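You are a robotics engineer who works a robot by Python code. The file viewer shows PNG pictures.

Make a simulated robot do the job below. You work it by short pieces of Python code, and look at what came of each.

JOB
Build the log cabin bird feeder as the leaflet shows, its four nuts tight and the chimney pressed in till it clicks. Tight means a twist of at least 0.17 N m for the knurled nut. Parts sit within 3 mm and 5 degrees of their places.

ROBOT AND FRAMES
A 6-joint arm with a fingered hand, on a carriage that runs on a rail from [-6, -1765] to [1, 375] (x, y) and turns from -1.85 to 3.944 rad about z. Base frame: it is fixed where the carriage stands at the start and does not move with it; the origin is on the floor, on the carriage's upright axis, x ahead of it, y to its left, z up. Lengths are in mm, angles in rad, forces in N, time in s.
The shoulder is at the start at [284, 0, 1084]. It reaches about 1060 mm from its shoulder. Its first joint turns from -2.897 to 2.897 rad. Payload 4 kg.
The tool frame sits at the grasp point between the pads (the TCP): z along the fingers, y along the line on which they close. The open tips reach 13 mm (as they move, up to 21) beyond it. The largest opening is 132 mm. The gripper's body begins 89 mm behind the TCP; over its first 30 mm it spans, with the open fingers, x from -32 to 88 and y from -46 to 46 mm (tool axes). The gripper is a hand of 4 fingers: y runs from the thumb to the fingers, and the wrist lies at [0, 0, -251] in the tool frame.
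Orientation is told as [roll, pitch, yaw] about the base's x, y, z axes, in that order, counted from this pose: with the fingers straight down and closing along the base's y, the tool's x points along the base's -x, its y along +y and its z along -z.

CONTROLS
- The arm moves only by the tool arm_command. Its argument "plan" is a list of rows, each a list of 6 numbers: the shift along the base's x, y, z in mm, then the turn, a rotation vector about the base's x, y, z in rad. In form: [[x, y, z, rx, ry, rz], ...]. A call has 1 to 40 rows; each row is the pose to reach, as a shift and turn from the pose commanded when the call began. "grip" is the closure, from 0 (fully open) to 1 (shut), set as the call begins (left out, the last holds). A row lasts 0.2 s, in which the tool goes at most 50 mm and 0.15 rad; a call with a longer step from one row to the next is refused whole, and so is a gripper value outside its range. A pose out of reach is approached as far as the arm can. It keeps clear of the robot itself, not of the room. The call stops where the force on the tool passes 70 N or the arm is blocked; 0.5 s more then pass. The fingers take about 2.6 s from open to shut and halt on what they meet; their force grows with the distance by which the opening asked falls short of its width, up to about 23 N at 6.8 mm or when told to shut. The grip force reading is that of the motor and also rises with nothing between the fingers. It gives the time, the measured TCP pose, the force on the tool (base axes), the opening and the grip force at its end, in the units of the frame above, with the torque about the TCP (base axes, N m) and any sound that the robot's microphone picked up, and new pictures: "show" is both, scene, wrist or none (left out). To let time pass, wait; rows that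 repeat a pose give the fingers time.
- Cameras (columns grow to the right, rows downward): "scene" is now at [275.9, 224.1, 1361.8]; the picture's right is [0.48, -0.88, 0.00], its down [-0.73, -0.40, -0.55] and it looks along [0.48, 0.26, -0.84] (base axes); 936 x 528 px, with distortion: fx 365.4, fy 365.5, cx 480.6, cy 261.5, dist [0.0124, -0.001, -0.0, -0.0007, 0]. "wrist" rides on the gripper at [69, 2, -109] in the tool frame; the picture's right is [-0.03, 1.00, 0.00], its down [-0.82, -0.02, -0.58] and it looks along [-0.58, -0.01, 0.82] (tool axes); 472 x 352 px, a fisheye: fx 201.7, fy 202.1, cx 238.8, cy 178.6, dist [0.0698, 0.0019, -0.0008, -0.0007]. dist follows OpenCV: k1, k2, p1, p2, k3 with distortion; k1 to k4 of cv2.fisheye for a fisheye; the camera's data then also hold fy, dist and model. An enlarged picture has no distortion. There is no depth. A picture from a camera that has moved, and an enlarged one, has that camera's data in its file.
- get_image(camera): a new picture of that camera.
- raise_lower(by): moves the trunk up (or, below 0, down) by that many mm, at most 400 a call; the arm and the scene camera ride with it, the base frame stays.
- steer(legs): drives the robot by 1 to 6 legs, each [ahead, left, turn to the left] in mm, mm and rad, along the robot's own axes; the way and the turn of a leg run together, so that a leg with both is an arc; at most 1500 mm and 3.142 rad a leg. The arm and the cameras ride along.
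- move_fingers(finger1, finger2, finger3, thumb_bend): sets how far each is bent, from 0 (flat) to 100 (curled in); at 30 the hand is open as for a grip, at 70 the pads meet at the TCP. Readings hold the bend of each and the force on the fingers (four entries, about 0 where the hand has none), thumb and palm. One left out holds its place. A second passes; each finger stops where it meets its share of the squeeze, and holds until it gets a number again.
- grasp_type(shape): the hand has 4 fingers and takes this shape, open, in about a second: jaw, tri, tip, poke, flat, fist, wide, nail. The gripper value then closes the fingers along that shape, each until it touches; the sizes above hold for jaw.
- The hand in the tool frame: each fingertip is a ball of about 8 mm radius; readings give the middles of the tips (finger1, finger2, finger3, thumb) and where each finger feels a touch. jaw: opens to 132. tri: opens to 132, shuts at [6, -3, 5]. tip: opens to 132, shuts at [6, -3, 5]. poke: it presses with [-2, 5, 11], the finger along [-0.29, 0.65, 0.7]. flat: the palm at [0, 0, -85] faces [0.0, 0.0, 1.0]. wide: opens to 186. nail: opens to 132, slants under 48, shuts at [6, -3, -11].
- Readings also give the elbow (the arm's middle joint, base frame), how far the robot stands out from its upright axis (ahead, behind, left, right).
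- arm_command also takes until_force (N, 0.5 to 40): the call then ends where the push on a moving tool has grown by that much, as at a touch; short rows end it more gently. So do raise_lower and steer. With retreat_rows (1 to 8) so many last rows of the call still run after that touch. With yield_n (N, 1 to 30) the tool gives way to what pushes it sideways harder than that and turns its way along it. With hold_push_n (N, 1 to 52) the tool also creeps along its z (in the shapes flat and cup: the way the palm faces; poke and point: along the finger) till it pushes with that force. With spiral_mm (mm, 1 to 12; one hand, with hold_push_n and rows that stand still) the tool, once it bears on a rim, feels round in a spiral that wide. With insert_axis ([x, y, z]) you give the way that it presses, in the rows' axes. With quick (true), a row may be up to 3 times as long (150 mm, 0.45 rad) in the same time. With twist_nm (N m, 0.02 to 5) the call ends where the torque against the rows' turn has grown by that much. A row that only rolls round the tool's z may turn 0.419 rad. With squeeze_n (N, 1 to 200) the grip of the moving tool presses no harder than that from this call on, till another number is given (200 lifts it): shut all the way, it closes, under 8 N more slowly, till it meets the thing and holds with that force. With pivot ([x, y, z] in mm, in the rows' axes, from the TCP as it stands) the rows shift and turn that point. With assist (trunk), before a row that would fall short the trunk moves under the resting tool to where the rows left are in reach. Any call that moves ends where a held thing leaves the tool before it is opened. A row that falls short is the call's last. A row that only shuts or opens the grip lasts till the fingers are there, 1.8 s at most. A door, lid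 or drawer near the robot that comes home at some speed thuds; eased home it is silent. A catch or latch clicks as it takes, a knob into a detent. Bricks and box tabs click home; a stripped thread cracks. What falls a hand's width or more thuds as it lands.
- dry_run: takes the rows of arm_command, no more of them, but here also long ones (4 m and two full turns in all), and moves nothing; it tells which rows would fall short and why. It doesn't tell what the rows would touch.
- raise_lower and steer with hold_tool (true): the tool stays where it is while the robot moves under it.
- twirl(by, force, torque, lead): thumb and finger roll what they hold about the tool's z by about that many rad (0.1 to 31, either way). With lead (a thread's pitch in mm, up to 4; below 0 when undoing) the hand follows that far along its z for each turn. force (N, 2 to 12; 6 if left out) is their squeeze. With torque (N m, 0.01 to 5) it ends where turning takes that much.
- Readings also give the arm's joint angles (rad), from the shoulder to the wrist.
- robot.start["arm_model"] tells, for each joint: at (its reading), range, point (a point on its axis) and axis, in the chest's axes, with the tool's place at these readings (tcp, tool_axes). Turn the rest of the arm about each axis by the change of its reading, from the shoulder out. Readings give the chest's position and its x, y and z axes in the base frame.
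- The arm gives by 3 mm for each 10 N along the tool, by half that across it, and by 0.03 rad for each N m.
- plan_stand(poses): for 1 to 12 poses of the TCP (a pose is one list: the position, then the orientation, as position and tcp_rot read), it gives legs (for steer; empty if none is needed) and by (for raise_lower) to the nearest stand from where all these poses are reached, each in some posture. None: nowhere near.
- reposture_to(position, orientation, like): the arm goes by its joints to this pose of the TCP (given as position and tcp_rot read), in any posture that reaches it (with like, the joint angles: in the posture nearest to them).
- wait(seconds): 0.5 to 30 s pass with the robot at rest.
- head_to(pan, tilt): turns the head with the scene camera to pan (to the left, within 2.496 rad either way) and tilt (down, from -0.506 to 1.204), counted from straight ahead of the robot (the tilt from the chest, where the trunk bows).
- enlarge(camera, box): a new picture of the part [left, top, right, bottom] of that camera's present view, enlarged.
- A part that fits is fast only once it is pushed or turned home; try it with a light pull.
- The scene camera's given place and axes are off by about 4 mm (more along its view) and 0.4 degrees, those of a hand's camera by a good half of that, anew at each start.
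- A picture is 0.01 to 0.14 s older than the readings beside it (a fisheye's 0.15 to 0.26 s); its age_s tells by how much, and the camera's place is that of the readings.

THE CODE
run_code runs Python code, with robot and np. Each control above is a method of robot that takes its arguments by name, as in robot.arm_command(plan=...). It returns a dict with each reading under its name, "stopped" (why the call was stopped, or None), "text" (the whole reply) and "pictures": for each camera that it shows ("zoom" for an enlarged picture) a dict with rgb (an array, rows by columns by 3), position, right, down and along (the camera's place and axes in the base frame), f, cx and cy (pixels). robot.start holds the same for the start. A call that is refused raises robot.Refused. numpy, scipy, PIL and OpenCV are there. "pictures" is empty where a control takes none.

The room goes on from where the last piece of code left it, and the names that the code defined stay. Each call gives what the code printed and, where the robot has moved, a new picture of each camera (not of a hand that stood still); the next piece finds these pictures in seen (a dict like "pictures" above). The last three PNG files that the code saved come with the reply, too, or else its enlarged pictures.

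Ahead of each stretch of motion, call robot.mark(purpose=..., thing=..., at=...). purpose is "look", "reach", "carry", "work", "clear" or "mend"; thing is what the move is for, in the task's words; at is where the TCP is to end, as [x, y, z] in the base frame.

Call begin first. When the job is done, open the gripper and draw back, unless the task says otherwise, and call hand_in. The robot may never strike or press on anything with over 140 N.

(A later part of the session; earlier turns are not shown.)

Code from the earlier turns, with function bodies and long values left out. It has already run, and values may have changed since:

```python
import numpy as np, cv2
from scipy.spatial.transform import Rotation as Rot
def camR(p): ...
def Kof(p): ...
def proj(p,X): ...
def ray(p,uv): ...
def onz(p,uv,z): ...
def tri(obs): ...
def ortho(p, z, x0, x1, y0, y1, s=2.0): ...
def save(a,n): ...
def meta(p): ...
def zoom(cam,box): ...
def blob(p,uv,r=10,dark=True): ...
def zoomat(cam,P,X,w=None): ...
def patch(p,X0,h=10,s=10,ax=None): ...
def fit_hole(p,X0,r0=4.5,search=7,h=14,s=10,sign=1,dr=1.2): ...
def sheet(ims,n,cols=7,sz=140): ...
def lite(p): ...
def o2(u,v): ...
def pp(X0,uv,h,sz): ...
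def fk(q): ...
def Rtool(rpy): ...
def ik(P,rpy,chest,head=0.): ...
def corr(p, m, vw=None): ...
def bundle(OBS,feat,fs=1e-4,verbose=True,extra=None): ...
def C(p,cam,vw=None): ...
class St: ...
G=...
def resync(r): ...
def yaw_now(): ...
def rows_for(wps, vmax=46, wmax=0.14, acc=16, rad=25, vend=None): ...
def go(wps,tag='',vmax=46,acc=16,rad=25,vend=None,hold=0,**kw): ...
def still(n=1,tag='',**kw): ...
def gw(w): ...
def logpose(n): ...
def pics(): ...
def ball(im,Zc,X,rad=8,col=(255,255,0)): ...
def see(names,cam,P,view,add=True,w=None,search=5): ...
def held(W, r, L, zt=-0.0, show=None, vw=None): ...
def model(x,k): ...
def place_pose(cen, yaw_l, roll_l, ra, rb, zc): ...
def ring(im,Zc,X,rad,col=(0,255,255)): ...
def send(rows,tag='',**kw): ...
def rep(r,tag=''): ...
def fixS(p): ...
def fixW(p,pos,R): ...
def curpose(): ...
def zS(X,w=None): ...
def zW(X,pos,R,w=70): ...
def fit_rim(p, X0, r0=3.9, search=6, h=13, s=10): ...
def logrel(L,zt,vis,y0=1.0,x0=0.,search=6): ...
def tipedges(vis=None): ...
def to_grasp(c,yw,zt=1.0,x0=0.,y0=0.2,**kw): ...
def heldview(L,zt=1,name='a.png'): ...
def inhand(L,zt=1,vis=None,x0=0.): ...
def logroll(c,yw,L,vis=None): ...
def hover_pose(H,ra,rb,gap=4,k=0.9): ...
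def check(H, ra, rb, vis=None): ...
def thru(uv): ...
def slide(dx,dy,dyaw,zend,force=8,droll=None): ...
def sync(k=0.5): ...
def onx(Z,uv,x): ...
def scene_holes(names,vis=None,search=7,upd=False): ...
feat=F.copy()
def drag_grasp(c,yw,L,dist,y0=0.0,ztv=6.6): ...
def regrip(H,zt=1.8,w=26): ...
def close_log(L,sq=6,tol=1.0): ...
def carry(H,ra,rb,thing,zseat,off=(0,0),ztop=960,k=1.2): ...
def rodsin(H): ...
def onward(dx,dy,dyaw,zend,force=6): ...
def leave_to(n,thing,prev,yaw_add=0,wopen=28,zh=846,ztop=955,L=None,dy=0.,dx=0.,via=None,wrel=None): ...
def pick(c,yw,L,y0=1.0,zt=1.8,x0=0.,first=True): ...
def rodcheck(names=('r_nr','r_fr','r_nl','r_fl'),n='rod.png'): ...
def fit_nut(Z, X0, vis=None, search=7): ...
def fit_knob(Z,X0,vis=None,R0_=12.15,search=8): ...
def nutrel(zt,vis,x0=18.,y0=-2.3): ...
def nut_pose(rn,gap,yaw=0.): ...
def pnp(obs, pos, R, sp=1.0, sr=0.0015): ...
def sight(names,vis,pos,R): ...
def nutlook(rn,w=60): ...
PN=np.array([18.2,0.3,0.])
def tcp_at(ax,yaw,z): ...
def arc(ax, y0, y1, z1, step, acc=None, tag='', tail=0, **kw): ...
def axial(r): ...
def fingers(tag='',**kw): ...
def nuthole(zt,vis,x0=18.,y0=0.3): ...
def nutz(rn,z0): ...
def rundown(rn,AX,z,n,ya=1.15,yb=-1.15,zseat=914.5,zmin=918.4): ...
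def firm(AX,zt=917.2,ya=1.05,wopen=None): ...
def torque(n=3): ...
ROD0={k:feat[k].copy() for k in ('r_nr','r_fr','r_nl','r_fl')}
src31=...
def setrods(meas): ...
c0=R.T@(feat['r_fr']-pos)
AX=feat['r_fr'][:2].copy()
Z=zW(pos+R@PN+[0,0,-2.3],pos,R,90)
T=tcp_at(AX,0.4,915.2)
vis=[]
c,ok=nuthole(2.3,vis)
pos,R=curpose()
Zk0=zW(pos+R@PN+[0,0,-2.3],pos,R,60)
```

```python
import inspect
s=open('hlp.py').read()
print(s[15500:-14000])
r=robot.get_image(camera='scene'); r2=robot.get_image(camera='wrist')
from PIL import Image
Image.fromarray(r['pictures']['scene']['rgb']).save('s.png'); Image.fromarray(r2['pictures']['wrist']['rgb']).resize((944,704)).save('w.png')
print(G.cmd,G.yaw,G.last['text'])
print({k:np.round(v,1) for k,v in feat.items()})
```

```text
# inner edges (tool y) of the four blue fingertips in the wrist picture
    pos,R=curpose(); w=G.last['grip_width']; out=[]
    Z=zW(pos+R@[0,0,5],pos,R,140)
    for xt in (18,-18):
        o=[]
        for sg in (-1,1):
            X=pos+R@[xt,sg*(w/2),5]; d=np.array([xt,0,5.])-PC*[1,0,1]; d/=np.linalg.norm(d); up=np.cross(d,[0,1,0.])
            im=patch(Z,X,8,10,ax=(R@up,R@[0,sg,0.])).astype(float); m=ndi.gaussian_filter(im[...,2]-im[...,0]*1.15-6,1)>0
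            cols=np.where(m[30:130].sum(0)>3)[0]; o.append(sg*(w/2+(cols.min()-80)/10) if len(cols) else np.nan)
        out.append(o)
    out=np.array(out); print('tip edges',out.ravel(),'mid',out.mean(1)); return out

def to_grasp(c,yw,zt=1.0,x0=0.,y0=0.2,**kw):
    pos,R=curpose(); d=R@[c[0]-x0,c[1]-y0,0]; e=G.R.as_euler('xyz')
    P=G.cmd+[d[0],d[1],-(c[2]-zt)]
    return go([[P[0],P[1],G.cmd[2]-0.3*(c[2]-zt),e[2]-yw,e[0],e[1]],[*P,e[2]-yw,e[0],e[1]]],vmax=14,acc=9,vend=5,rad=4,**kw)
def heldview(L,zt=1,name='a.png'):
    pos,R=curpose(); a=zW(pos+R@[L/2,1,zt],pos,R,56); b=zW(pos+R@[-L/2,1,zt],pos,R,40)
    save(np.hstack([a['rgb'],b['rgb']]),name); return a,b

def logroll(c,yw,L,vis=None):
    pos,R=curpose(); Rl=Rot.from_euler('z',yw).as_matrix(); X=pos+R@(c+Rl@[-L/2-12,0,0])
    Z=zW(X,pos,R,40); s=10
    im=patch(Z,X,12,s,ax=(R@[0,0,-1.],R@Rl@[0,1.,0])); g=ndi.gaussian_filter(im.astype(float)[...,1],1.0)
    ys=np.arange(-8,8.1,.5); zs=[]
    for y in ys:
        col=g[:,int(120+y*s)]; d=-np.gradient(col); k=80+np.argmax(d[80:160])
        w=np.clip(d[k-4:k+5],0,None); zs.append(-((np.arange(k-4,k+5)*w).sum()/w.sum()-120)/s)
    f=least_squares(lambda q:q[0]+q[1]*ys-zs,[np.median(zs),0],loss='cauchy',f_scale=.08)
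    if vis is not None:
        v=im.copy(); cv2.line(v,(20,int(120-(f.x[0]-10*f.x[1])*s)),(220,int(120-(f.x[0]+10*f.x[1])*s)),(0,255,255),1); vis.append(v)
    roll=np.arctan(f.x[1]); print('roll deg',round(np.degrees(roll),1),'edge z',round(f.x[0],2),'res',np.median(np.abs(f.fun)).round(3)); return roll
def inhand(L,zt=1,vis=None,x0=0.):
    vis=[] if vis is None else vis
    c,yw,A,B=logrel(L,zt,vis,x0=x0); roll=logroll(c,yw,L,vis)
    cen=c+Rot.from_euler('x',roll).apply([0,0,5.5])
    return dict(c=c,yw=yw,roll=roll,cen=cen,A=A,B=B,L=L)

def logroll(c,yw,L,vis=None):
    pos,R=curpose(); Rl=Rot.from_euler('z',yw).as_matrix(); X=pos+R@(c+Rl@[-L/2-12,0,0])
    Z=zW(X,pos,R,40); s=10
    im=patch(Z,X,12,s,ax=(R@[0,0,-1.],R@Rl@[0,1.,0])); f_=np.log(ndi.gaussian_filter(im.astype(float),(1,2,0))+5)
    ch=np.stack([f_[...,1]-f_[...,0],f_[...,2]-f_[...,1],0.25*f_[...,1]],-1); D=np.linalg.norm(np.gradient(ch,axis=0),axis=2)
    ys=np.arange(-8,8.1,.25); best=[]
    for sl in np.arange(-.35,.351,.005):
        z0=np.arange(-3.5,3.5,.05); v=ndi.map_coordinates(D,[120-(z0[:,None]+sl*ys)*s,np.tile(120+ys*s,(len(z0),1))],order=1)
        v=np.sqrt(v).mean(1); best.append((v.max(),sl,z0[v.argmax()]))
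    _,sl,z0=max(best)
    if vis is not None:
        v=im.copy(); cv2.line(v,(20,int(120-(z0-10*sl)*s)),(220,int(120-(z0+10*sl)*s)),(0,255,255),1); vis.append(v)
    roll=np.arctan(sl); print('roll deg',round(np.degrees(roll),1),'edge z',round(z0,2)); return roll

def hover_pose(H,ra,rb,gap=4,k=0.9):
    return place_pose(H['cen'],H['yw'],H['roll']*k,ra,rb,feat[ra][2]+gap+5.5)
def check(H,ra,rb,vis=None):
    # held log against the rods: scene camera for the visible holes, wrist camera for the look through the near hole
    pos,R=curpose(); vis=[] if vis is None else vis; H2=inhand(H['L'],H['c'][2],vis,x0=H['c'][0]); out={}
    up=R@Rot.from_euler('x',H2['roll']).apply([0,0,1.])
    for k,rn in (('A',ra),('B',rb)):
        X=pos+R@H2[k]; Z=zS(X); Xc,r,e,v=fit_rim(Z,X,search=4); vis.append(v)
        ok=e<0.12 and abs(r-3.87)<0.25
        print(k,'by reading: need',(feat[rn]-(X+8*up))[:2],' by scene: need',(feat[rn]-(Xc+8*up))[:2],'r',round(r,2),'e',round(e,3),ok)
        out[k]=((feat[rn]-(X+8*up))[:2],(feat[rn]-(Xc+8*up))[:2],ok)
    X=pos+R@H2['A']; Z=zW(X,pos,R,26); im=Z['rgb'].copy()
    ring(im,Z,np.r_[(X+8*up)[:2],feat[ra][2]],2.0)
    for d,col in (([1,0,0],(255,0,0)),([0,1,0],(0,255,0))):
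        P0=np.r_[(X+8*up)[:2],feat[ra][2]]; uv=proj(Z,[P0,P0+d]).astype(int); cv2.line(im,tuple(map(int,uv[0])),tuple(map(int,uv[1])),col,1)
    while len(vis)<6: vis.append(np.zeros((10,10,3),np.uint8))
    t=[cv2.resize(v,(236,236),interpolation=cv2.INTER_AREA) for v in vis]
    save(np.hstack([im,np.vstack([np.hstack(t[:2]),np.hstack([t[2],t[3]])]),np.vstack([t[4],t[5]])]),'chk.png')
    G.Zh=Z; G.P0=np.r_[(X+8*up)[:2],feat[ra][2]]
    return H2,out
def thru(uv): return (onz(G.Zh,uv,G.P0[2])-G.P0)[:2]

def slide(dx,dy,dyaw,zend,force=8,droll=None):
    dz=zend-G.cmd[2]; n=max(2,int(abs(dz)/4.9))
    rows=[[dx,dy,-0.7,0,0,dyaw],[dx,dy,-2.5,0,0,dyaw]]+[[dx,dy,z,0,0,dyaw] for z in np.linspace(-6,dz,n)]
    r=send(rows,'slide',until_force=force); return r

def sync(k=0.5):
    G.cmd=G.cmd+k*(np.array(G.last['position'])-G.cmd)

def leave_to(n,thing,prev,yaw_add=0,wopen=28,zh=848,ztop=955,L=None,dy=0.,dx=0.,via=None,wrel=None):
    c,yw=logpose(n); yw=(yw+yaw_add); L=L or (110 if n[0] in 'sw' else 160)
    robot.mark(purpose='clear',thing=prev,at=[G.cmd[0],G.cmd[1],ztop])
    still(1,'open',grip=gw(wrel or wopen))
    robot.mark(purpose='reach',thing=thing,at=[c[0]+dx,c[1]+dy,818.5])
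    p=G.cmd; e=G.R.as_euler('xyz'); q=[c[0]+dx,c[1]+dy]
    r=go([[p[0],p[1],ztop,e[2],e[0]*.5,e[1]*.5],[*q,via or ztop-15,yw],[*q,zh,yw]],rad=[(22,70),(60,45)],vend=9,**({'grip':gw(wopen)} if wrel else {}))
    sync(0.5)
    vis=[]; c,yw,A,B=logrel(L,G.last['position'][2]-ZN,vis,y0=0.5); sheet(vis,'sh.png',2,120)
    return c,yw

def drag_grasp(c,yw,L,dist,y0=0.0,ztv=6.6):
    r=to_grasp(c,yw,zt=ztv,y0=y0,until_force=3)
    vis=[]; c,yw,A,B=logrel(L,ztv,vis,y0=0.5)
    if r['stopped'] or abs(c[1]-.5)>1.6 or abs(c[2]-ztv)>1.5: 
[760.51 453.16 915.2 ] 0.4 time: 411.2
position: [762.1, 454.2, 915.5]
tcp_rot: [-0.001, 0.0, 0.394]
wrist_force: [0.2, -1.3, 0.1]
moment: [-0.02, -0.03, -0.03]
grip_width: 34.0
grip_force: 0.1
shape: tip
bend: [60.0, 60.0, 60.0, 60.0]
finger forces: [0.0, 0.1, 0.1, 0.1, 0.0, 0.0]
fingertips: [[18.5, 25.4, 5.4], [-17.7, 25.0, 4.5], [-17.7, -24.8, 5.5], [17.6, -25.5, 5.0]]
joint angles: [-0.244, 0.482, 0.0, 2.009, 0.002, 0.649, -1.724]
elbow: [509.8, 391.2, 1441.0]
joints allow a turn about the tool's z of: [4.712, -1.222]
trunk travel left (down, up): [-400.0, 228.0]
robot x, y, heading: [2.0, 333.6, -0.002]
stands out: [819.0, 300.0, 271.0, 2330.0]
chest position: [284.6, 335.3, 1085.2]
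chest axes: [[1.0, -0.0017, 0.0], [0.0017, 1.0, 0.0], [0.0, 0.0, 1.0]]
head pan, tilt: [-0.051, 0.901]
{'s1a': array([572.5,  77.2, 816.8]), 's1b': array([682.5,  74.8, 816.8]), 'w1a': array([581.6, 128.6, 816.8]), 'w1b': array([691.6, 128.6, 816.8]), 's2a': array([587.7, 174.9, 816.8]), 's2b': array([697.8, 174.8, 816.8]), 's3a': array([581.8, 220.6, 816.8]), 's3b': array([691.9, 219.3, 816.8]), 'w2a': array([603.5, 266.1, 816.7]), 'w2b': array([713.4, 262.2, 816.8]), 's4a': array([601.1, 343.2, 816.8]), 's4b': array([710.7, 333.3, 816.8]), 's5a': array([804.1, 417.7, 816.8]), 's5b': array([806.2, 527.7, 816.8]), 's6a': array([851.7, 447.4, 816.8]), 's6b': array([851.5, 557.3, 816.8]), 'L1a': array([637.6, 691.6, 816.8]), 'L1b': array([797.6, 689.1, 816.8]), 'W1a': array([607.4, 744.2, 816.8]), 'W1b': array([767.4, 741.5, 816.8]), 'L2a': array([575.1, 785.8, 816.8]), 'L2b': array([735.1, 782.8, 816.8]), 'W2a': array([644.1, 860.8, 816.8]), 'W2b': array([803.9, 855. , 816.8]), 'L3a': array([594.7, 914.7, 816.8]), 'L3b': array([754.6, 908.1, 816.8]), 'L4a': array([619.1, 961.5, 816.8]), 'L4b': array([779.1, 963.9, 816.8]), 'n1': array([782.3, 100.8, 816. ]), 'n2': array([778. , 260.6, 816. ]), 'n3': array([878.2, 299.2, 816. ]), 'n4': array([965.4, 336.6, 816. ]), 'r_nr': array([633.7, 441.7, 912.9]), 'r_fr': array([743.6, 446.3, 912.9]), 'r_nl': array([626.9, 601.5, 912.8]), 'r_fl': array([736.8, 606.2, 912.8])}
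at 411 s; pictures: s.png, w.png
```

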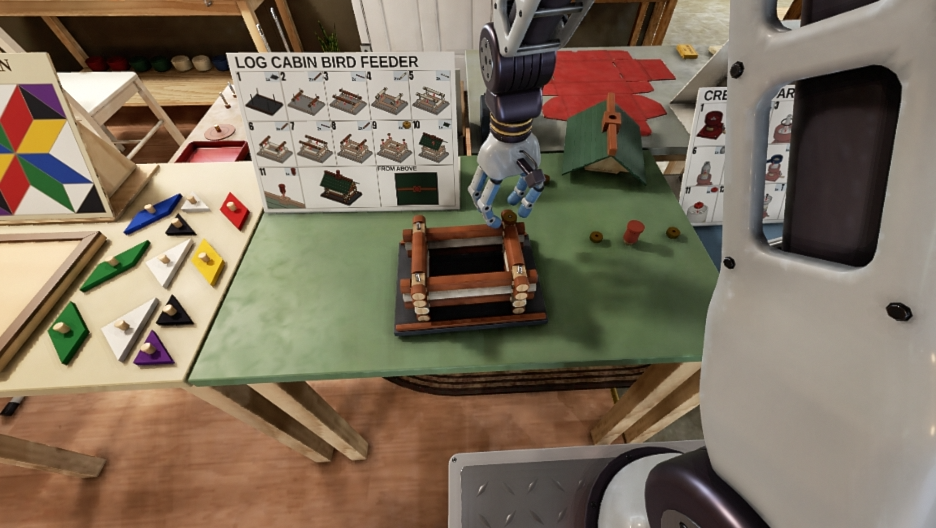

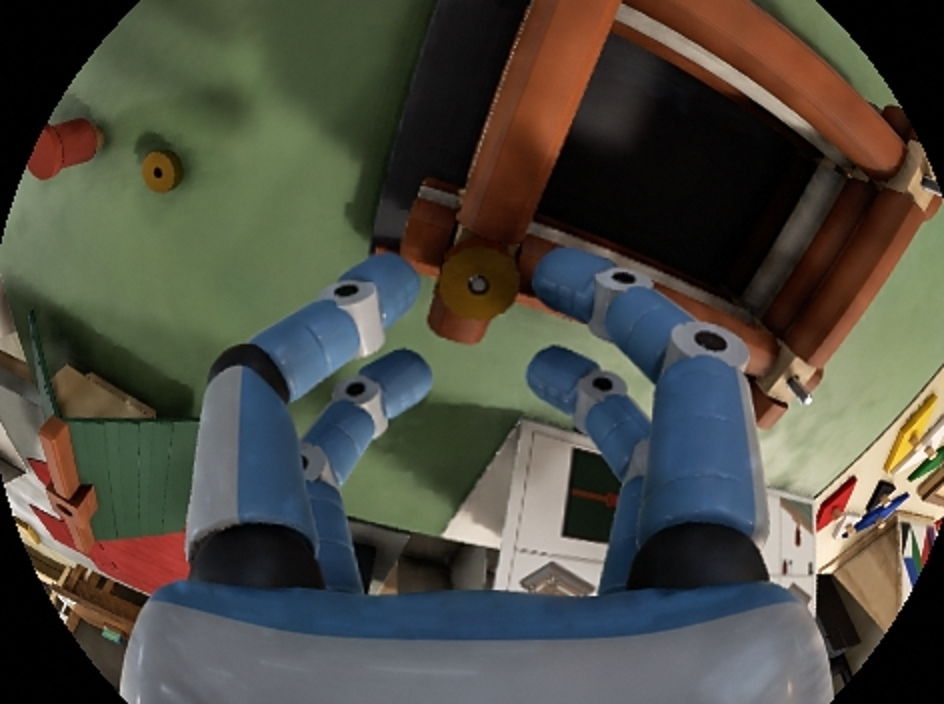

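```python
robot.mark(purpose='work',thing='knurled nut',at=[float(v) for v in G.cmd])
t0=torque(2)
r=still(1,'grip',grip=1.0,squeeze_n=23)
if min(r['finger forces'][0],r['finger forces'][4])<14: r=still(3,'grip')
print(r['finger forces'],r.get('touch'),'axial',round(axial(r),3),r['fingertips'])
r=arc(AX,G.yaw,G.yaw-0.12,G.cmd[2],0.06,acc=0.06,tag='turn',tail=2)
print('axial',round(axial(r),3),r['finger forces'],r['fingertips'],r.get('touch'))
```

```text
held torque [-0.05 -0.04] F [-0.55, 0.08, 0.18] [0.1, 0.1, 0.1, 0.0, 0.1, 0.0] [0.001, 0.0, 0.396]
grip t 413.5 pos [762.0, 454.2, 915.4] err [1.5 1.  0.2] rot [0.001, 0.0, 0.396] F [-0.04, -0.21, 0.1] M [0.0, 0.0, 0.0] w 16.8 gf 0.0 
grip t 414.5 pos [761.9, 454.1, 915.3] err [1.4 0.9 0.1] rot [0.002, -0.001, 0.401] F [-0.38, -0.02, 0.19] M [0.03, 0.02, 0.1] w 12.3 gf 22.4 
[19.9, 0.1, 0.0, 0.0, 19.4, 0.0] [[18.1, 12.2, 4.3], None, None, [19.5, -12.3, 4.0]] axial 0.102 [[17.5, 16.4, 4.8], [-17.7, 5.0, 5.6], [-17.7, -4.7, 5.0], [18.1, -17.1, 4.2]]
turn t 415.4 pos [762.6, 451.2, 915.7] err [1.4 0.1 0.5] rot [-0.001, -0.002, 0.285] F [0.44, 0.95, 0.33] M [-0.01, 0.0, 0.2] w 12.3 gf 23.4 
axial 0.215 [22.2, 0.0, 0.0, 0.0, 21.5, 0.0] [[17.5, 16.4, 4.8], [-17.7, 5.0, 5.6], [-17.7, -4.7, 5.0], [17.2, -16.7, 5.1]] [[17.2, 12.3, 5.0], None, None, [17.4, -11.9, 3.6]]
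at 415 s; pictures: scene, wrist
```

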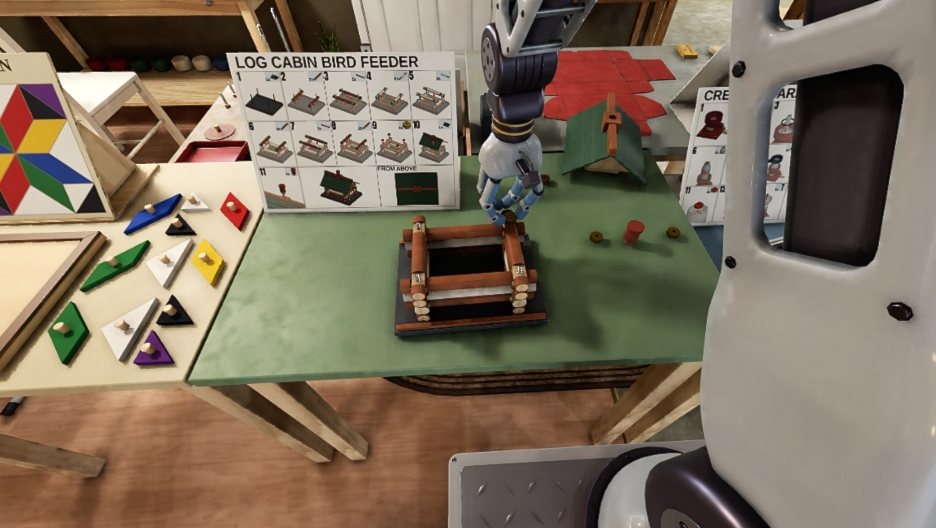

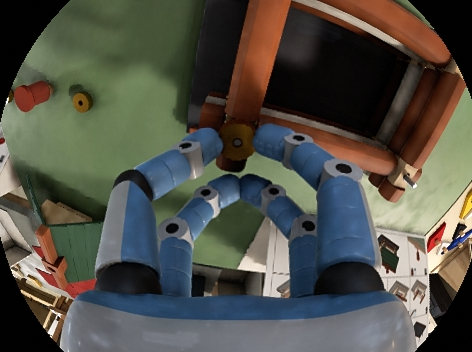

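```python
r=robot.get_image(camera='wrist'); print([k for k in r])
t=torque(4); print(t)
print(G.last['text'])
```

```text
['stopped', 'text', 'taken', 'pictures']
   held torque [0.19 0.2  0.17 0.24] F [0.62, 1.65, -0.18] [22.5, 0.0, 0.0, 0.0, 21.9, 0.1] [-0.001, -0.002, 0.285]
0.2022575253646713
time: 417.4
position: [762.7, 451.1, 915.6]
tcp_rot: [-0.001, -0.002, 0.285]
wrist_force: [2.0, 1.9, -1.1]
mean force: [0.62, 1.65, -0.18]
moment: [0.01, 0.02, 0.21]
grip_width: 12.3
grip_force: 23.0
shape: tip
bend: [65.0, 71.0, 71.0, 64.0]
finger forces: [22.5, 0.0, 0.0, 0.0, 21.9, 0.1]
fingertips: [[17.5, 16.4, 4.8], [-17.7, 5.0, 5.6], [-17.7, -4.7, 5.0], [18.0, -17.4, 3.2]]
touch: [[17.4, 11.3, 4.0], -, -, [19.5, -11.8, 3.7]]
joint angles: [-0.241, 0.482, 0.0, 2.012, 0.002, 0.646, -1.62]
elbow: [511.1, 390.3, 1440.3]
trunk travel left (down, up): [-400.0, 228.0]
robot x, y, heading: [2.0, 333.6, -0.002]
stands out: [819.0, 300.0, 271.0, 2330.0]
chest position: [284.6, 335.3, 1085.2]
chest axes: [[1.0, -0.0017, 0.0], [0.0017, 1.0, 0.0], [0.0, 0.0, 1.0]]
head pan, tilt: [-0.051, 0.901]
at 417 s; pictures: scene, wrist
```

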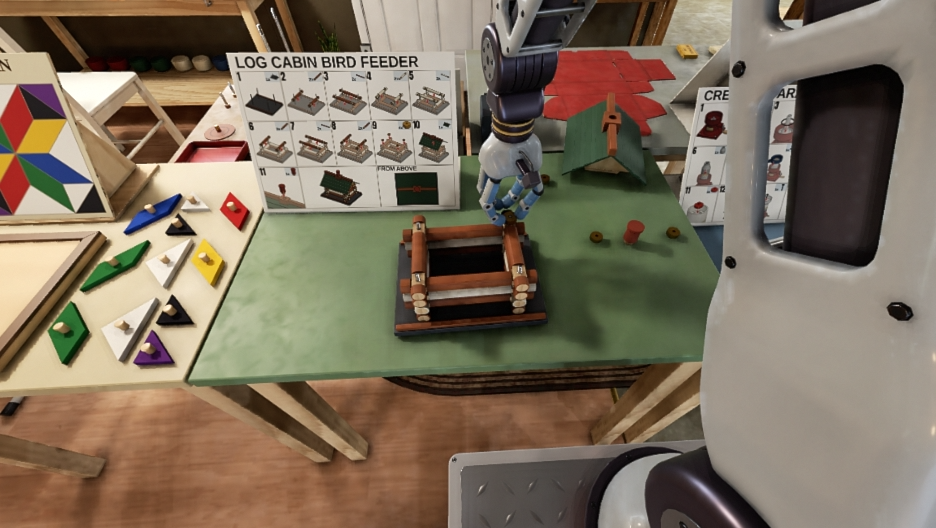

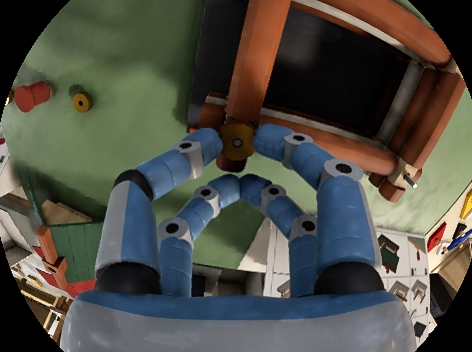

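```python
Z=zS(np.array([1020,230,830.]),420); im=Z['rgb'].copy()
for X in [(914,114,828),(963,296,828),(1139,55,828),(1055,175,911),(945,205,911),(1160,146,911),feat['n4']]:
    u=proj(Z,np.array(X,float))[0]; cv2.circle(im,(int(u[0]),int(u[1])),4,(0,255,255),1)
save(im,'a.png'); print(im.shape)
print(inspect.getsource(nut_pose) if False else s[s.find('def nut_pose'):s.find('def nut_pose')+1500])
print(s[s.find('def rodcheck'):s.find('def rodcheck')+1200])
print(s[s.rfind('def nutrel'):s.rfind('def nutrel')+600])
import dis
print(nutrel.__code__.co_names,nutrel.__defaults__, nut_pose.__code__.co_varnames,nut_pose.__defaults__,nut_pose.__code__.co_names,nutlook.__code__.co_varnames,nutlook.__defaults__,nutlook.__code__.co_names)
```

```text
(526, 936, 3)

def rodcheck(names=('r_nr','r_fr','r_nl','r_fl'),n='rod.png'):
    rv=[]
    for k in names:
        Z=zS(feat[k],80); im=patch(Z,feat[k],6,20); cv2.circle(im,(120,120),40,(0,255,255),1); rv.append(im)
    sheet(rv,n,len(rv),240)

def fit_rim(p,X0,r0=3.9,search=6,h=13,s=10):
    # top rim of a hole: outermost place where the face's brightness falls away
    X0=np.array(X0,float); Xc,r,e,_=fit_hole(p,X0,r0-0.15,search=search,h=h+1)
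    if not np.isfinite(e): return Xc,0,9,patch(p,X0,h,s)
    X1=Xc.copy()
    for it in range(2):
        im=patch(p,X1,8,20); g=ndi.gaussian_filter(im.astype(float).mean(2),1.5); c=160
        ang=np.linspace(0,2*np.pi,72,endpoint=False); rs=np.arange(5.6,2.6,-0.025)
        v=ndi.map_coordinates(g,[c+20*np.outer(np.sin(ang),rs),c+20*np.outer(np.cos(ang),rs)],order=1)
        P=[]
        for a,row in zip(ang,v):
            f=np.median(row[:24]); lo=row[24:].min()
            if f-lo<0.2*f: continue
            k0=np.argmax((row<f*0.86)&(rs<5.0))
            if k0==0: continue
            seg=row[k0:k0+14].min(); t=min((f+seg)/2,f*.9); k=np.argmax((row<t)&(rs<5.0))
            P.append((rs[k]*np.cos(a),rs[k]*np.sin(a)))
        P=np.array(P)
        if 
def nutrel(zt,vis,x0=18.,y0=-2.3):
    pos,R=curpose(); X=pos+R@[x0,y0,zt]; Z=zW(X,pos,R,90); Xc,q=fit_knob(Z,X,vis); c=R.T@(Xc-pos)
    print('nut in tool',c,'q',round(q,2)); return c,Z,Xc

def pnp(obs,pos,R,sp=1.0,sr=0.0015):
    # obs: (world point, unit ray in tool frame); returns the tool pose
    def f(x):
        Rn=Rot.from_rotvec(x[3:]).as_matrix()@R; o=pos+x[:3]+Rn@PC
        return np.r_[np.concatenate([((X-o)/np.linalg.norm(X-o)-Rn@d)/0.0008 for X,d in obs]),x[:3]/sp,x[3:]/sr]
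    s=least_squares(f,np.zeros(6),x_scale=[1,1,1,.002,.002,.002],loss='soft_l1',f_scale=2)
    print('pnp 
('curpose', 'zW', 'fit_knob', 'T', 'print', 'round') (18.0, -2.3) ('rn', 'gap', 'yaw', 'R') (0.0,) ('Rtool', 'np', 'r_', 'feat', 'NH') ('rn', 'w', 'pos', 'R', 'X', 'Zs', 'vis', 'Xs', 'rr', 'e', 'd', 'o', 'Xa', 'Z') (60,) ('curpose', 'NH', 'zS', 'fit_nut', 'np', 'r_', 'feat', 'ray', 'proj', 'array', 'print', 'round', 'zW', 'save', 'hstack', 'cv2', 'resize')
at 417 s; pictures: a.png
```

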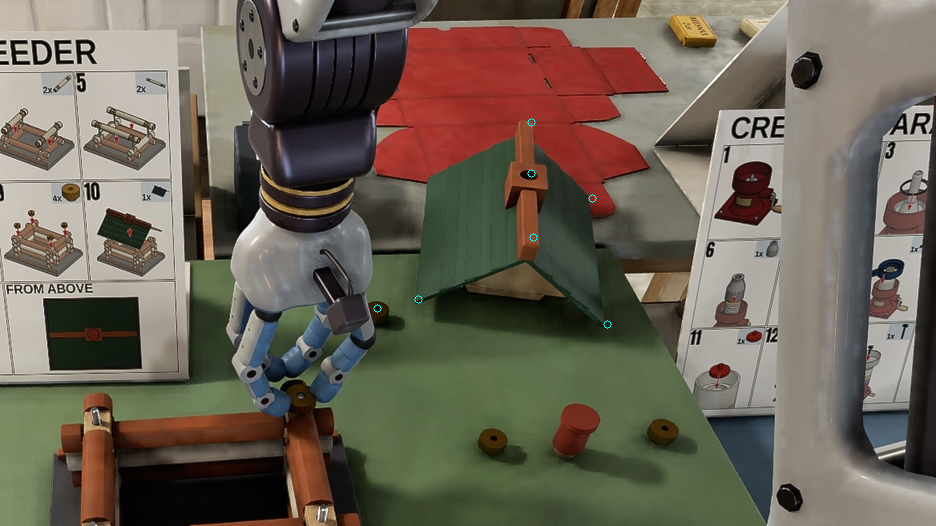

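```python
robot.mark(purpose='clear',thing='knurled nut',at=[float(G.cmd[0]),float(G.cmd[1]),945])
still(1,'open',grip=gw(36))
yw=1.15; P=tcp_at(feat['n4'],yw,846)
robot.mark(purpose='reach',thing='knurled nut',at=[float(P[0]),float(P[1]),818.5])
p=G.cmd.copy()
r=go([[p[0],p[1],948,G.yaw],[P[0]-25,P[1]+15,935,yw],[*P,yw]],'hover',rad=[(14,60),(60,45)],vend=9); G.yaw=yw
sync(0.5)
vis=[]; c,Z,Xc=nutrel(G.last['position'][2]-816,vis,y0=0.3); print(Xc); sheet(vis,'sh.png',1,320)
```

```text
open t 419.1 pos [762.5, 450.8, 915.7] err [ 1.3 -0.3  0.5] rot [-0.001, -0.002, 0.282] F [0.56, 0.51, 0.15] M [-0.03, 0.01, -0.02] w 36.6 gf 0.1 
hover t 422.2 pos [973.1, 351.4, 846.8] err [-0.  -1.7  0.8] rot [0.001, 0.0, 1.148] F [-0.1, -0.1, 0.8] M [-0.01, 0.03, -0.01] w 36.8 gf 0.0 
nut in tool [18.33  1.03 30.8 ] q 19.84
[964.61 335.12 816.  ]
at 422 s; pictures: scene, wrist, sh.png
```

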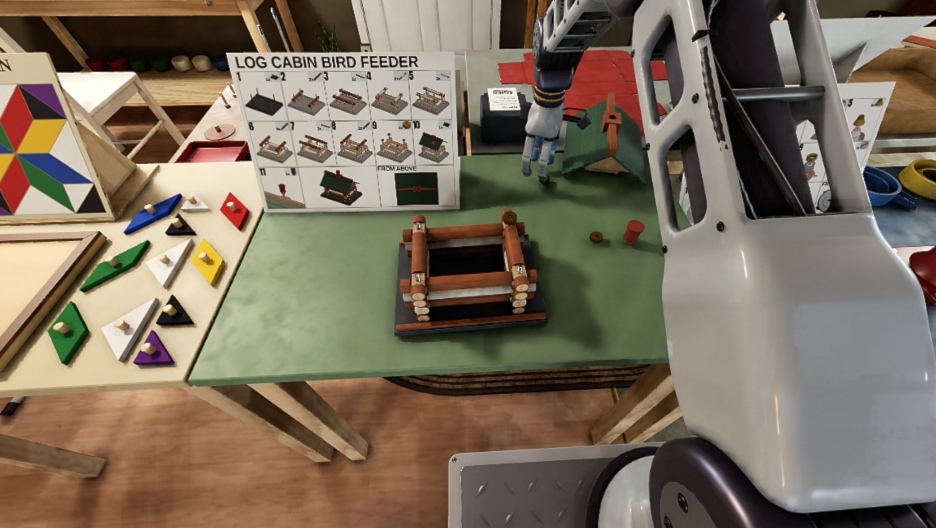

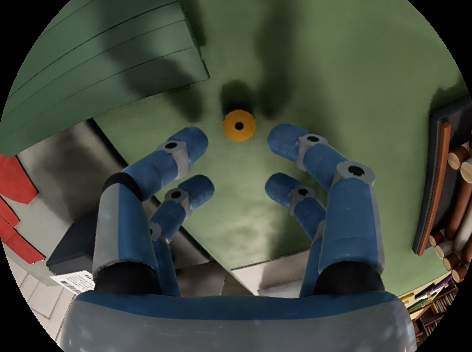

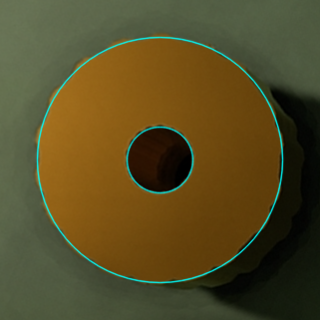

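```python
pos,R=curpose()
RW={}
RW['c1']=zW(np.array([963,296,828.]),pos,R,60); RW['e1']=zW(np.array([1060,270,828.]),pos,R,200)
rodcheck()
d=R@[c[0]-18.1,c[1]-0.4,0]; P=G.cmd+[d[0],d[1],818.6-G.last['position'][2]]
r=go([[P[0],P[1],G.cmd[2]-9,G.yaw],[*P,G.yaw]],'down',vmax=14,acc=9,vend=5,rad=4)
vis=[]; c,Z,Xc=nutrel(G.last['position'][2]-816,vis,y0=0.3); print(Xc); sheet(vis,'sh.png',1,320)
```

```text
down t 423.3 pos [974.4, 353.8, 817.5] err [ 2.   1.5 -0.7] rot [0.003, 0.0, 1.148] F [0.1, 0.0, 0.0] M [0.01, -0.01, 0.01] w 36.8 gf 0.2 
nut in tool [20.1   0.34  1.5 ] q 19.62
[965.84 335.61 816.  ]
at 423 s; pictures: scene, wrist, rod.png, sh.png
```

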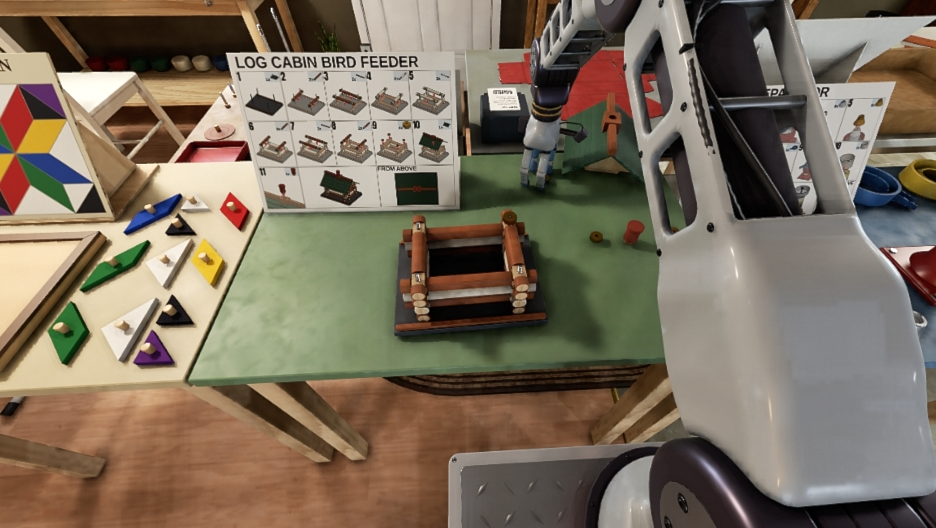

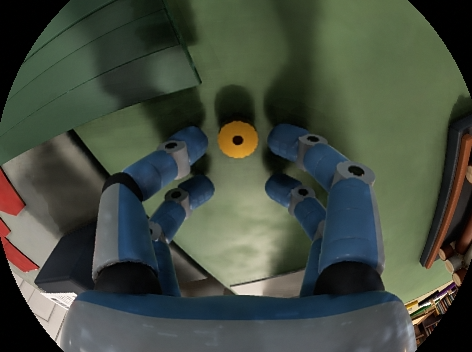

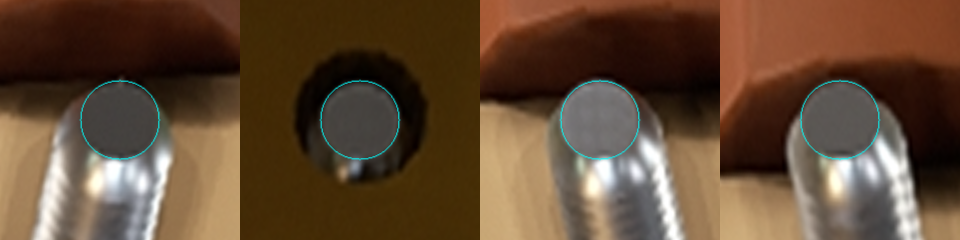

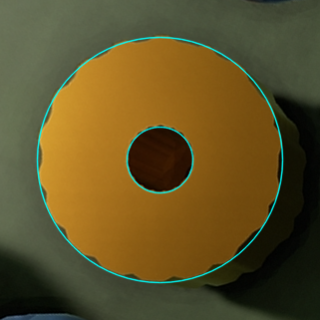

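```python
pos,R=curpose(); d=R@[1.8,0,0]
r=send([[d[0],d[1],0.6,0,0,0]],'centre')
r=still(1,'grip',grip=1.0,squeeze_n=8)
if min(r['finger forces'][0],r['finger forces'][4])<4: r=still(2,'grip')
print(r['finger forces'],r.get('touch'),r['fingertips'])
vis=[]; c,ok=nuthole(2.5,vis); sheet(vis,'sh.png',1,320)
```

```text
centre t 423.8 pos [973.0, 352.1, 818.3] err [ 1.3  1.5 -0.5] rot [0.001, 0.0, 1.146] F [-0.4, -0.7, -0.4] M [-0.01, 0.01, -0.01] w 36.8 gf 0.1 
grip t 425.2 pos [972.2, 350.5, 818.9] err [ 0.5 -0.1  0.1] rot [0.001, 0.0, 1.148] F [0.08, 0.14, 0.05] M [-0.01, -0.02, -0.03] w 13.5 gf 1.4 
grip t 425.9 pos [972.2, 350.5, 818.8] err [ 0.5 -0.1  0. ] rot [0.001, 0.0, 1.148] F [-0.16, -0.4, 0.14] M [-0.03, -0.01, 0.02] w 12.8 gf 8.2 
[7.1, 0.1, 0.1, 0.1, 7.2, 0.1] [[18.6, 11.5, 4.7], None, None, [19.0, -11.9, 4.4]] [[17.4, 17.2, 4.9], [-18.6, 5.4, 4.4], [-18.1, -4.9, 3.0], [18.0, -16.6, 4.9]]
nut hole in tool [17.79  0.62  2.5 ] 3.36 0.025
at 426 s; pictures: scene, wrist, sh.png
```

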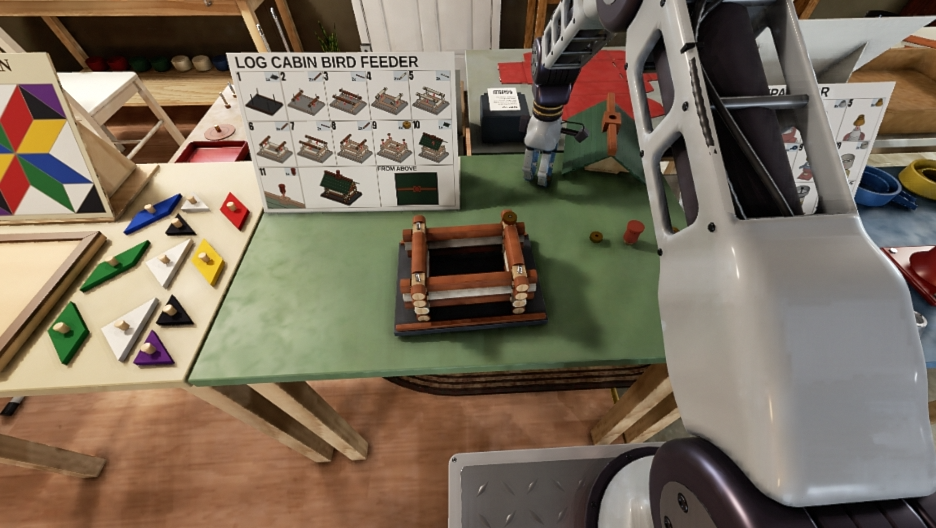

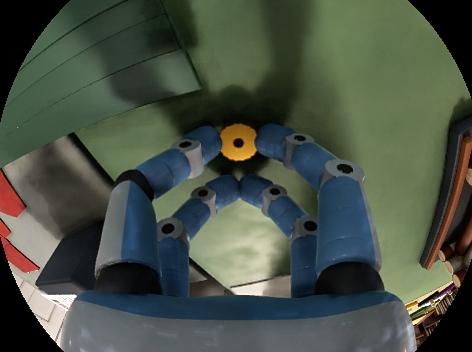

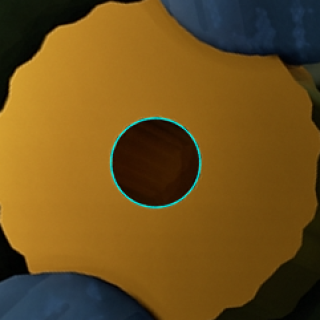

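```python
for e in G.log[-48:-12]:
    if e['shape']=='tip': print(e['time'],e['position'],e['tcp_rot'][2],e['wrist_force'],e['moment'][2],e['bend'],e['finger forces'],e.get('touch'))
NH=np.array([17.9,0.55,2.6])
yw=0.7; P=nut_pose('r_fl',4.5,yw); print(P)
robot.mark(purpose='carry',thing='knurled nut',at=[float(P[0]),float(P[1]),919.6])
p=G.cmd.copy()
r=go([[p[0],p[1],958,G.yaw],[P[0],P[1],958,yw],[*P[:3],yw]],'carry',rad=[(75,70),(50,14)],vend=7); G.yaw=yw
nutlook('r_fl')
```

```text
334.7 [742.9, 434.8, 915.6] -0.984 [3.4, 1.0, -0.3] -0.03 [65.0, 72.0, 71.0, 63.0] [20.9, 0.1, 0.0, 0.0, 18.2, 0.1] [[19.3, 11.9, 3.8], None, None, [18.5, -11.5, 3.8]]
336.3 [742.4, 433.9, 917.3] -0.98 [0.1, -0.4, 0.0] 0.0 [59.0, 60.0, 60.0, 59.0] [0.1, 0.0, 0.1, 0.0, 0.0, 0.0] None
337.9 [742.2, 463.5, 914.9] 0.98 [-0.5, -0.5, -0.4] 0.03 [60.0, 60.0, 60.0, 59.0] [0.0, 0.0, 0.1, 0.1, 0.0, 0.1] None
339.2 [742.6, 463.7, 916.6] 0.974 [-0.6, 1.4, 2.5] -0.09 [64.0, 69.0, 69.0, 62.0] [3.4, 0.0, 0.0, 0.1, 0.1, 0.0] [[21.9, 16.2, 14.2], None, None, None]
340.0 [742.9, 464.6, 917.3] 0.974 [-0.8, 2.9, 0.7] 0.01 [67.0, 72.0, 72.0, 63.0] [21.6, 0.0, 0.0, 0.0, 19.1, 0.1] [[18.3, 11.5, 5.1], None, None, [19.0, -13.2, 3.9]]
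344.7 [743.8, 435.2, 915.5] -0.98 [2.2, 1.1, -0.2] 0.02 [67.0, 72.0, 72.0, 63.0] [24.0, 0.1, 0.1, 0.0, 19.8, 0.0] [[17.0, 11.0, 6.1], None, None, [18.9, -12.7, 4.7]]
346.4 [745.1, 434.3, 915.8] -0.98 [0.5, 0.3, 0.6] -0.01 [60.0, 60.0, 60.0, 59.0] [0.0, 0.0, 0.0, 0.0, 0.0, 0.0] None
348.0 [745.9, 462.7, 917.3] 0.803 [-0.5, 0.0, -0.3] 0.0 [60.0, 60.0, 60.0, 59.0] [0.0, 0.1, 0.0, 0.0, 0.0, 0.0] None
349.3 [745.7, 462.7, 917.3] 0.802 [0.7, 0.4, 0.4] -0.06 [63.0, 69.0, 69.0, 63.0] [0.0, 0.0, 0.0, 0.0, 0.2, 0.0] None
350.4 [746.8, 462.2, 915.1] 0.8 [-0.1, 0.3, -0.7] -0.05 [66.0, 72.0, 71.0, 64.0] [19.5, 0.0, 0.0, 0.0, 19.9, 0.1] [[18.7, 11.7, 3.4], None, None, [17.9, -12.2, 4.0]]
354.7 [744.0, 434.1, 915.9] -0.951 [2.4, -2.2, -0.1] -0.01 [66.0, 72.0, 71.0, 64.0] [21.3, 0.0, 0.0, 0.1, 19.9, 0.1] [[18.7, 11.0, 3.8], None, None, [18.0, -11.7, 4.1]]
356.4 [743.0, 434.9, 916.8] -0.947 [0.4, 0.3, 0.7] 0.0 [60.0, 60.0, 60.0, 59.0] [0.1, 0.0, 0.0, 0.0, 0.1, 0.0] None
358.0 [745.5, 462.3, 916.2] 0.825 [0.1, 0.3, 0.2] -0.01 [60.0, 60.0, 60.0, 59.0] [0.0, 0.1, 0.0, 0.1, 0.0, 0.0] None
359.3 [745.7, 462.6, 916.2] 0.819 [-0.7, -0.2, 0.2] -0.02 [63.0, 69.0, 69.0, 63.0] [0.0, 0.0, 0.1, 0.0, 0.1, 0.0] None
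360.2 [745.8, 462.6, 915.7] 0.819 [0.9, -0.7, 0.0] -0.02 [66.0, 72.0, 71.0, 63.0] [18.8, 0.0, 0.0, 0.1, 19.3, 0.0] [[19.1, 11.8, 4.4], None, None, [16.7, -12.5, 4.0]]
363.7 [745.6, 435.4, 915.6] -0.881 [2.8, -1.5, -0.8] -0.05 [66.0, 72.0, 71.0, 64.0] [21.0, 0.0, 0.0, 0.1, 18.9, 0.0] [[19.3, 12.5, 3.9], None, None, [17.7, -12.5, 3.8]]
365.3 [743.5, 435.3, 915.7] -0.878 [-0.3, 0.1, 0.2] -0.03 [59.0, 60.0, 60.0, 59.0] [0.0, 0.0, 0.0, 0.1, 0.0, 0.1] None
366.9 [744.7, 460.9, 916.2] 0.826 [-0.4, 1.2, -1.1] 0.0 [60.0, 60.0, 60.0, 59.0] [0.0, 0.1, 0.0, 0.1, 0.0, 0.0] None
368.0 [744.7, 460.9, 916.2] 0.82 [-0.5, 0.6, 0.5] -0.02 [63.0, 67.0, 66.0, 63.0] [0.6, 0.0, 0.0, 0.0, 0.3, 0.1] [[18.5, 11.0, 5.5], None, None, None]
369.1 [744.6, 461.2, 915.7] 0.82 [-1.2, 0.8, 0.3] -0.06 [68.0, 73.0, 72.0, 64.0] [19.0, 0.0, 0.1, 0.1, 17.7, 0.1] [[19.1, 10.9, 4.2], None, None, [17.4, -12.4, 2.7]]
372.6 [744.0, 435.0, 916.6] -0.886 [1.8, 0.2, -0.5] 0.0 [68.0, 73.0, 72.0, 64.0] [20.6, 0.0, 0.0, 0.0, 18.3, 0.1] [[18.9, 11.1, 4.2], None, None, [18.0, -12.1, 3.5]]
374.3 [743.6, 435.2, 915.1] -0.882 [0.1, -0.1, -0.5] 0.02 [59.0, 60.0, 60.0, 59.0] [0.0, 0.0, 0.0, 0.1, 0.1, 0.1] None
376.0 [745.7, 462.9, 916.6] 0.821 [-0.1, 0.2, 0.2] 0.01 [59.0, 60.0, 60.0, 60.0] [0.0, 0.1, 0.1, 0.0, 0.1, 0.0] None
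377.1 [745.3, 463.3, 916.8] 0.821 [0.0, -0.1, 0.2] 0.01 [64.0, 68.0, 68.0, 63.0] [0.5, 0.0, 0.1, 0.0, 0.8, 0.1] [[19.5, 11.5, 5.1], None, None, [17.5, -12.6, 5.9]]
377.9 [745.5, 463.1, 916.1] 0.821 [0.9, -0.8, 0.0] -0.04 [66.0, 72.0, 72.0, 64.0] [20.1, 0.0, 0.0, 0.0, 20.9, 0.0] [[19.0, 11.0, 4.1], None, None, [18.3, -12.0, 4.7]]
381.4 [743.9, 434.4, 915.8] -0.88 [1.9, 2.1, 0.4] 0.06 [65.0, 72.0, 72.0, 64.0] [23.1, 0.0, 0.0, 0.0, 20.3, 0.1] [[17.6, 10.8, 5.4], None, None, [18.1, -11.9, 5.1]]
382.9 [744.3, 434.1, 917.0] -0.877 [0.5, -0.2, -0.5] 0.02 [59.0, 60.0, 60.0, 59.0] [0.0, 0.0, 0.1, 0.1, 0.0, 0.0] None
384.3 [748.2, 460.5, 916.7] 0.701 [-0.7, 0.1, -0.2] 0.02 [60.0, 60.0, 60.0, 59.0] [0.0, 0.1, 0.0, 0.0, 0.0, 0.1] None
385.6 [748.2, 460.4, 916.7] 0.697 [0.6, 0.3, -0.2] -0.01 [63.0, 70.0, 68.0, 64.0] [0.4, 0.0, 0.0, 0.0, 0.2, 0.1] [[18.2, 12.0, 5.4], None, None, None]
386.5 [746.7, 460.9, 915.6] 0.697 [0.4, 0.2, 0.2] 0.01 [65.0, 72.0, 71.0, 64.0] [19.9, 0.0, 0.0, 0.1, 20.3, 0.0] [[17.6, 11.8, 4.3], None, None, [17.5, -11.2, 3.5]]
394.2 [744.8, 437.8, 915.6] -0.748 [1.6, -0.8, -0.5] 0.17 [65.0, 72.0, 71.0, 64.0] [21.8, 0.1, 0.0, 0.0, 22.3, 0.0] [[17.7, 12.0, 4.3], None, None, [19.1, -11.6, 4.6]]
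395.8 [744.7, 438.0, 915.6] -0.754 [-0.5, -0.4, -0.4] 0.0 [59.0, 60.0, 60.0, 59.0] [0.1, 0.0, 0.0, 0.1, 0.0, 0.0] None
397.2 [746.7, 461.2, 915.1] 0.705 [0.4, 0.5, 0.1] -0.01 [59.0, 60.0, 60.0, 59.0] [0.0, 0.0, 0.0, 0.1, 0.0, 0.0] None
398.5 [746.7, 461.2, 915.1] 0.703 [0.2, -0.3, 0.0] -0.01 [63.0, 69.0, 69.0, 63.0] [0.1, 0.0, 0.1, 0.0, 0.3, 0.0] None
399.4 [746.8, 460.9, 914.6] 0.705 [0.4, -1.9, 0.6] 0.11 [65.0, 72.0, 72.0, 64.0] [20.8, 0.0, 0.0, 0.0, 21.7, 0.1] [[17.0, 12.0, 5.9], None, None, [19.0, -11.7, 4.9]]
405.2 [743.1, 439.0, 915.8] -0.753 [-7.9, 11.0, 1.2] -0.03 [72.0, 71.0, 73.0, 68.0] [30.2, 0.0, 0.1, 0.0, 0.1, 0.1] [[15.7, 3.3, 5.6], None, None, None]
[750.83 617.31 935.94   0.7 ]
carry t 429.4 pos [752.0, 617.0, 934.2] err [ 1.2 -0.3 -1.7] rot [0.002, 0.002, 0.703] F [1.2, 0.2, -0.5] M [-0.02, -0.03, -0.01] w 12.8 gf 7.7 
if on the axis: top z 932.04 y off 1.01 fit 3.32 0.027  reading top [  1.19  -0.35 931.64]
at 429 s; pictures: scene, wrist, b.png
```

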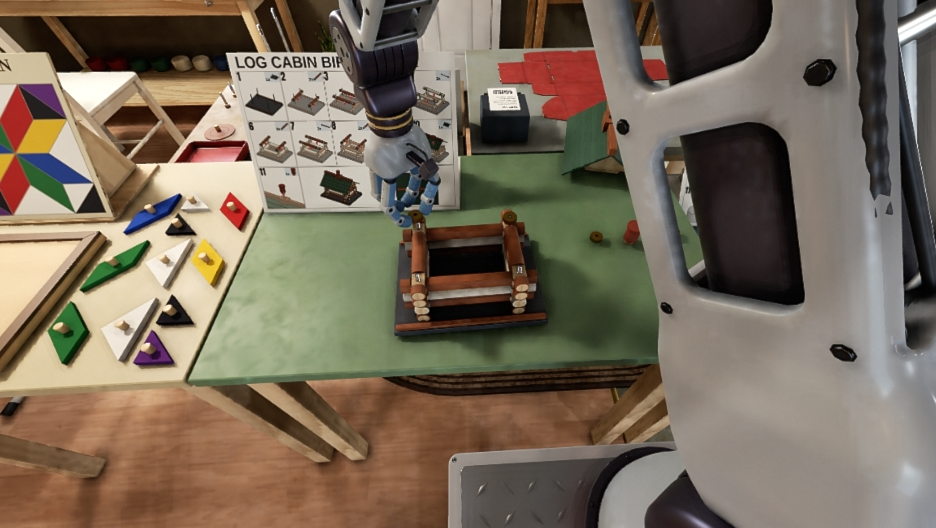

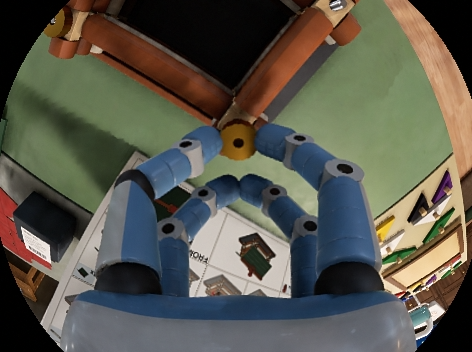

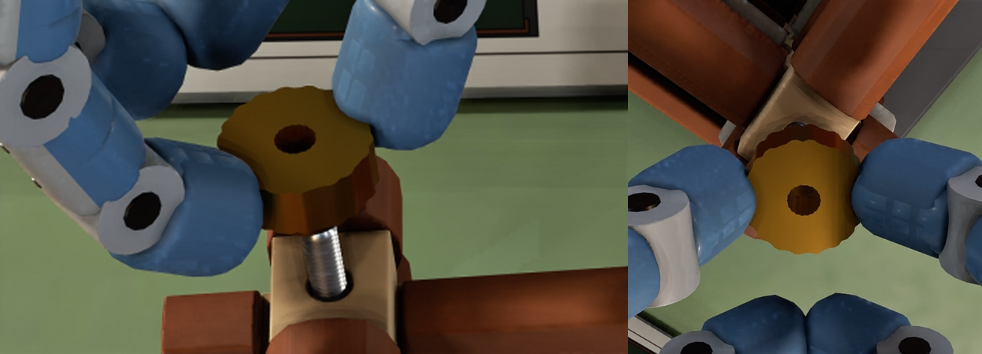

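```python
pos,R=curpose(); vis=[]
obs=sight(['r_fr'],vis,pos,R)
for k in ('r_nl','r_nr'):
    try:
        Z=zW(feat[k],pos,R,40); im=patch(Z,feat[k],8,20); cv2.circle(im,(160,160),40,(0,255,255),1); vis.append(im); RW[k]=Z
    except Exception as e: print(k,e)
sheet(vis,'sh.png',3,320)
c,ok=nuthole(2.6,[])
```

```text
r_fr [ 2.01 -0.86] 3.31 0.027 True
nut hole in tool [17.68  0.55  2.6 ] 3.35 0.028
at 429 s; pictures: sh.png
```

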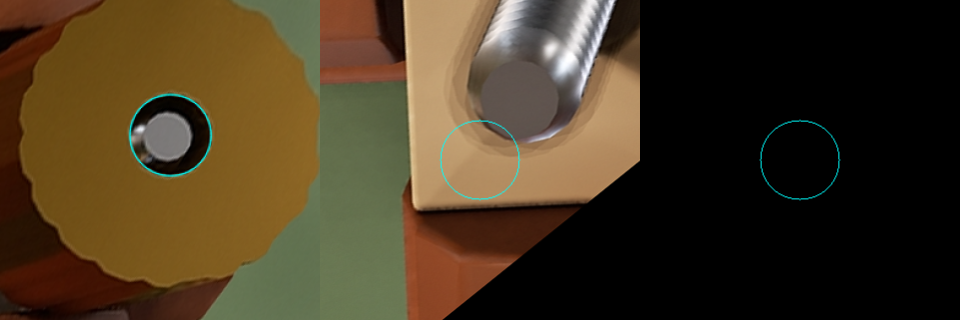

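```python
dx,dy=0.8,-1.2
zs=[-1.2,-2.6,-4,-5.5,-7.5,-10,-12.5,-14,-15,-16,-17]
r=send([[dx,dy,z,0,0,0] for z in zs],'slide',until_force=2)
print(G.cmd)
nutlook('r_fl')
```

```text
slide t 432.1 pos [752.3, 616.4, 919.9] err [0.7 0.3 0. ] rot [0.002, 0.002, 0.703] F [0.0, 1.2, -1.2] M [0.03, 0.01, -0.05] w 10.4 gf 8.1 STOP: stopped in row 11: the force on the tool changed by as much as was asked; the commanded pose now lies on the r
[751.63 616.11 919.9 ]
if on the axis: top z 917.44 y off -0.15 fit 3.33 0.026  reading top [  1.49  -0.95 917.34]
at 432 s; pictures: scene, wrist, b.png
```

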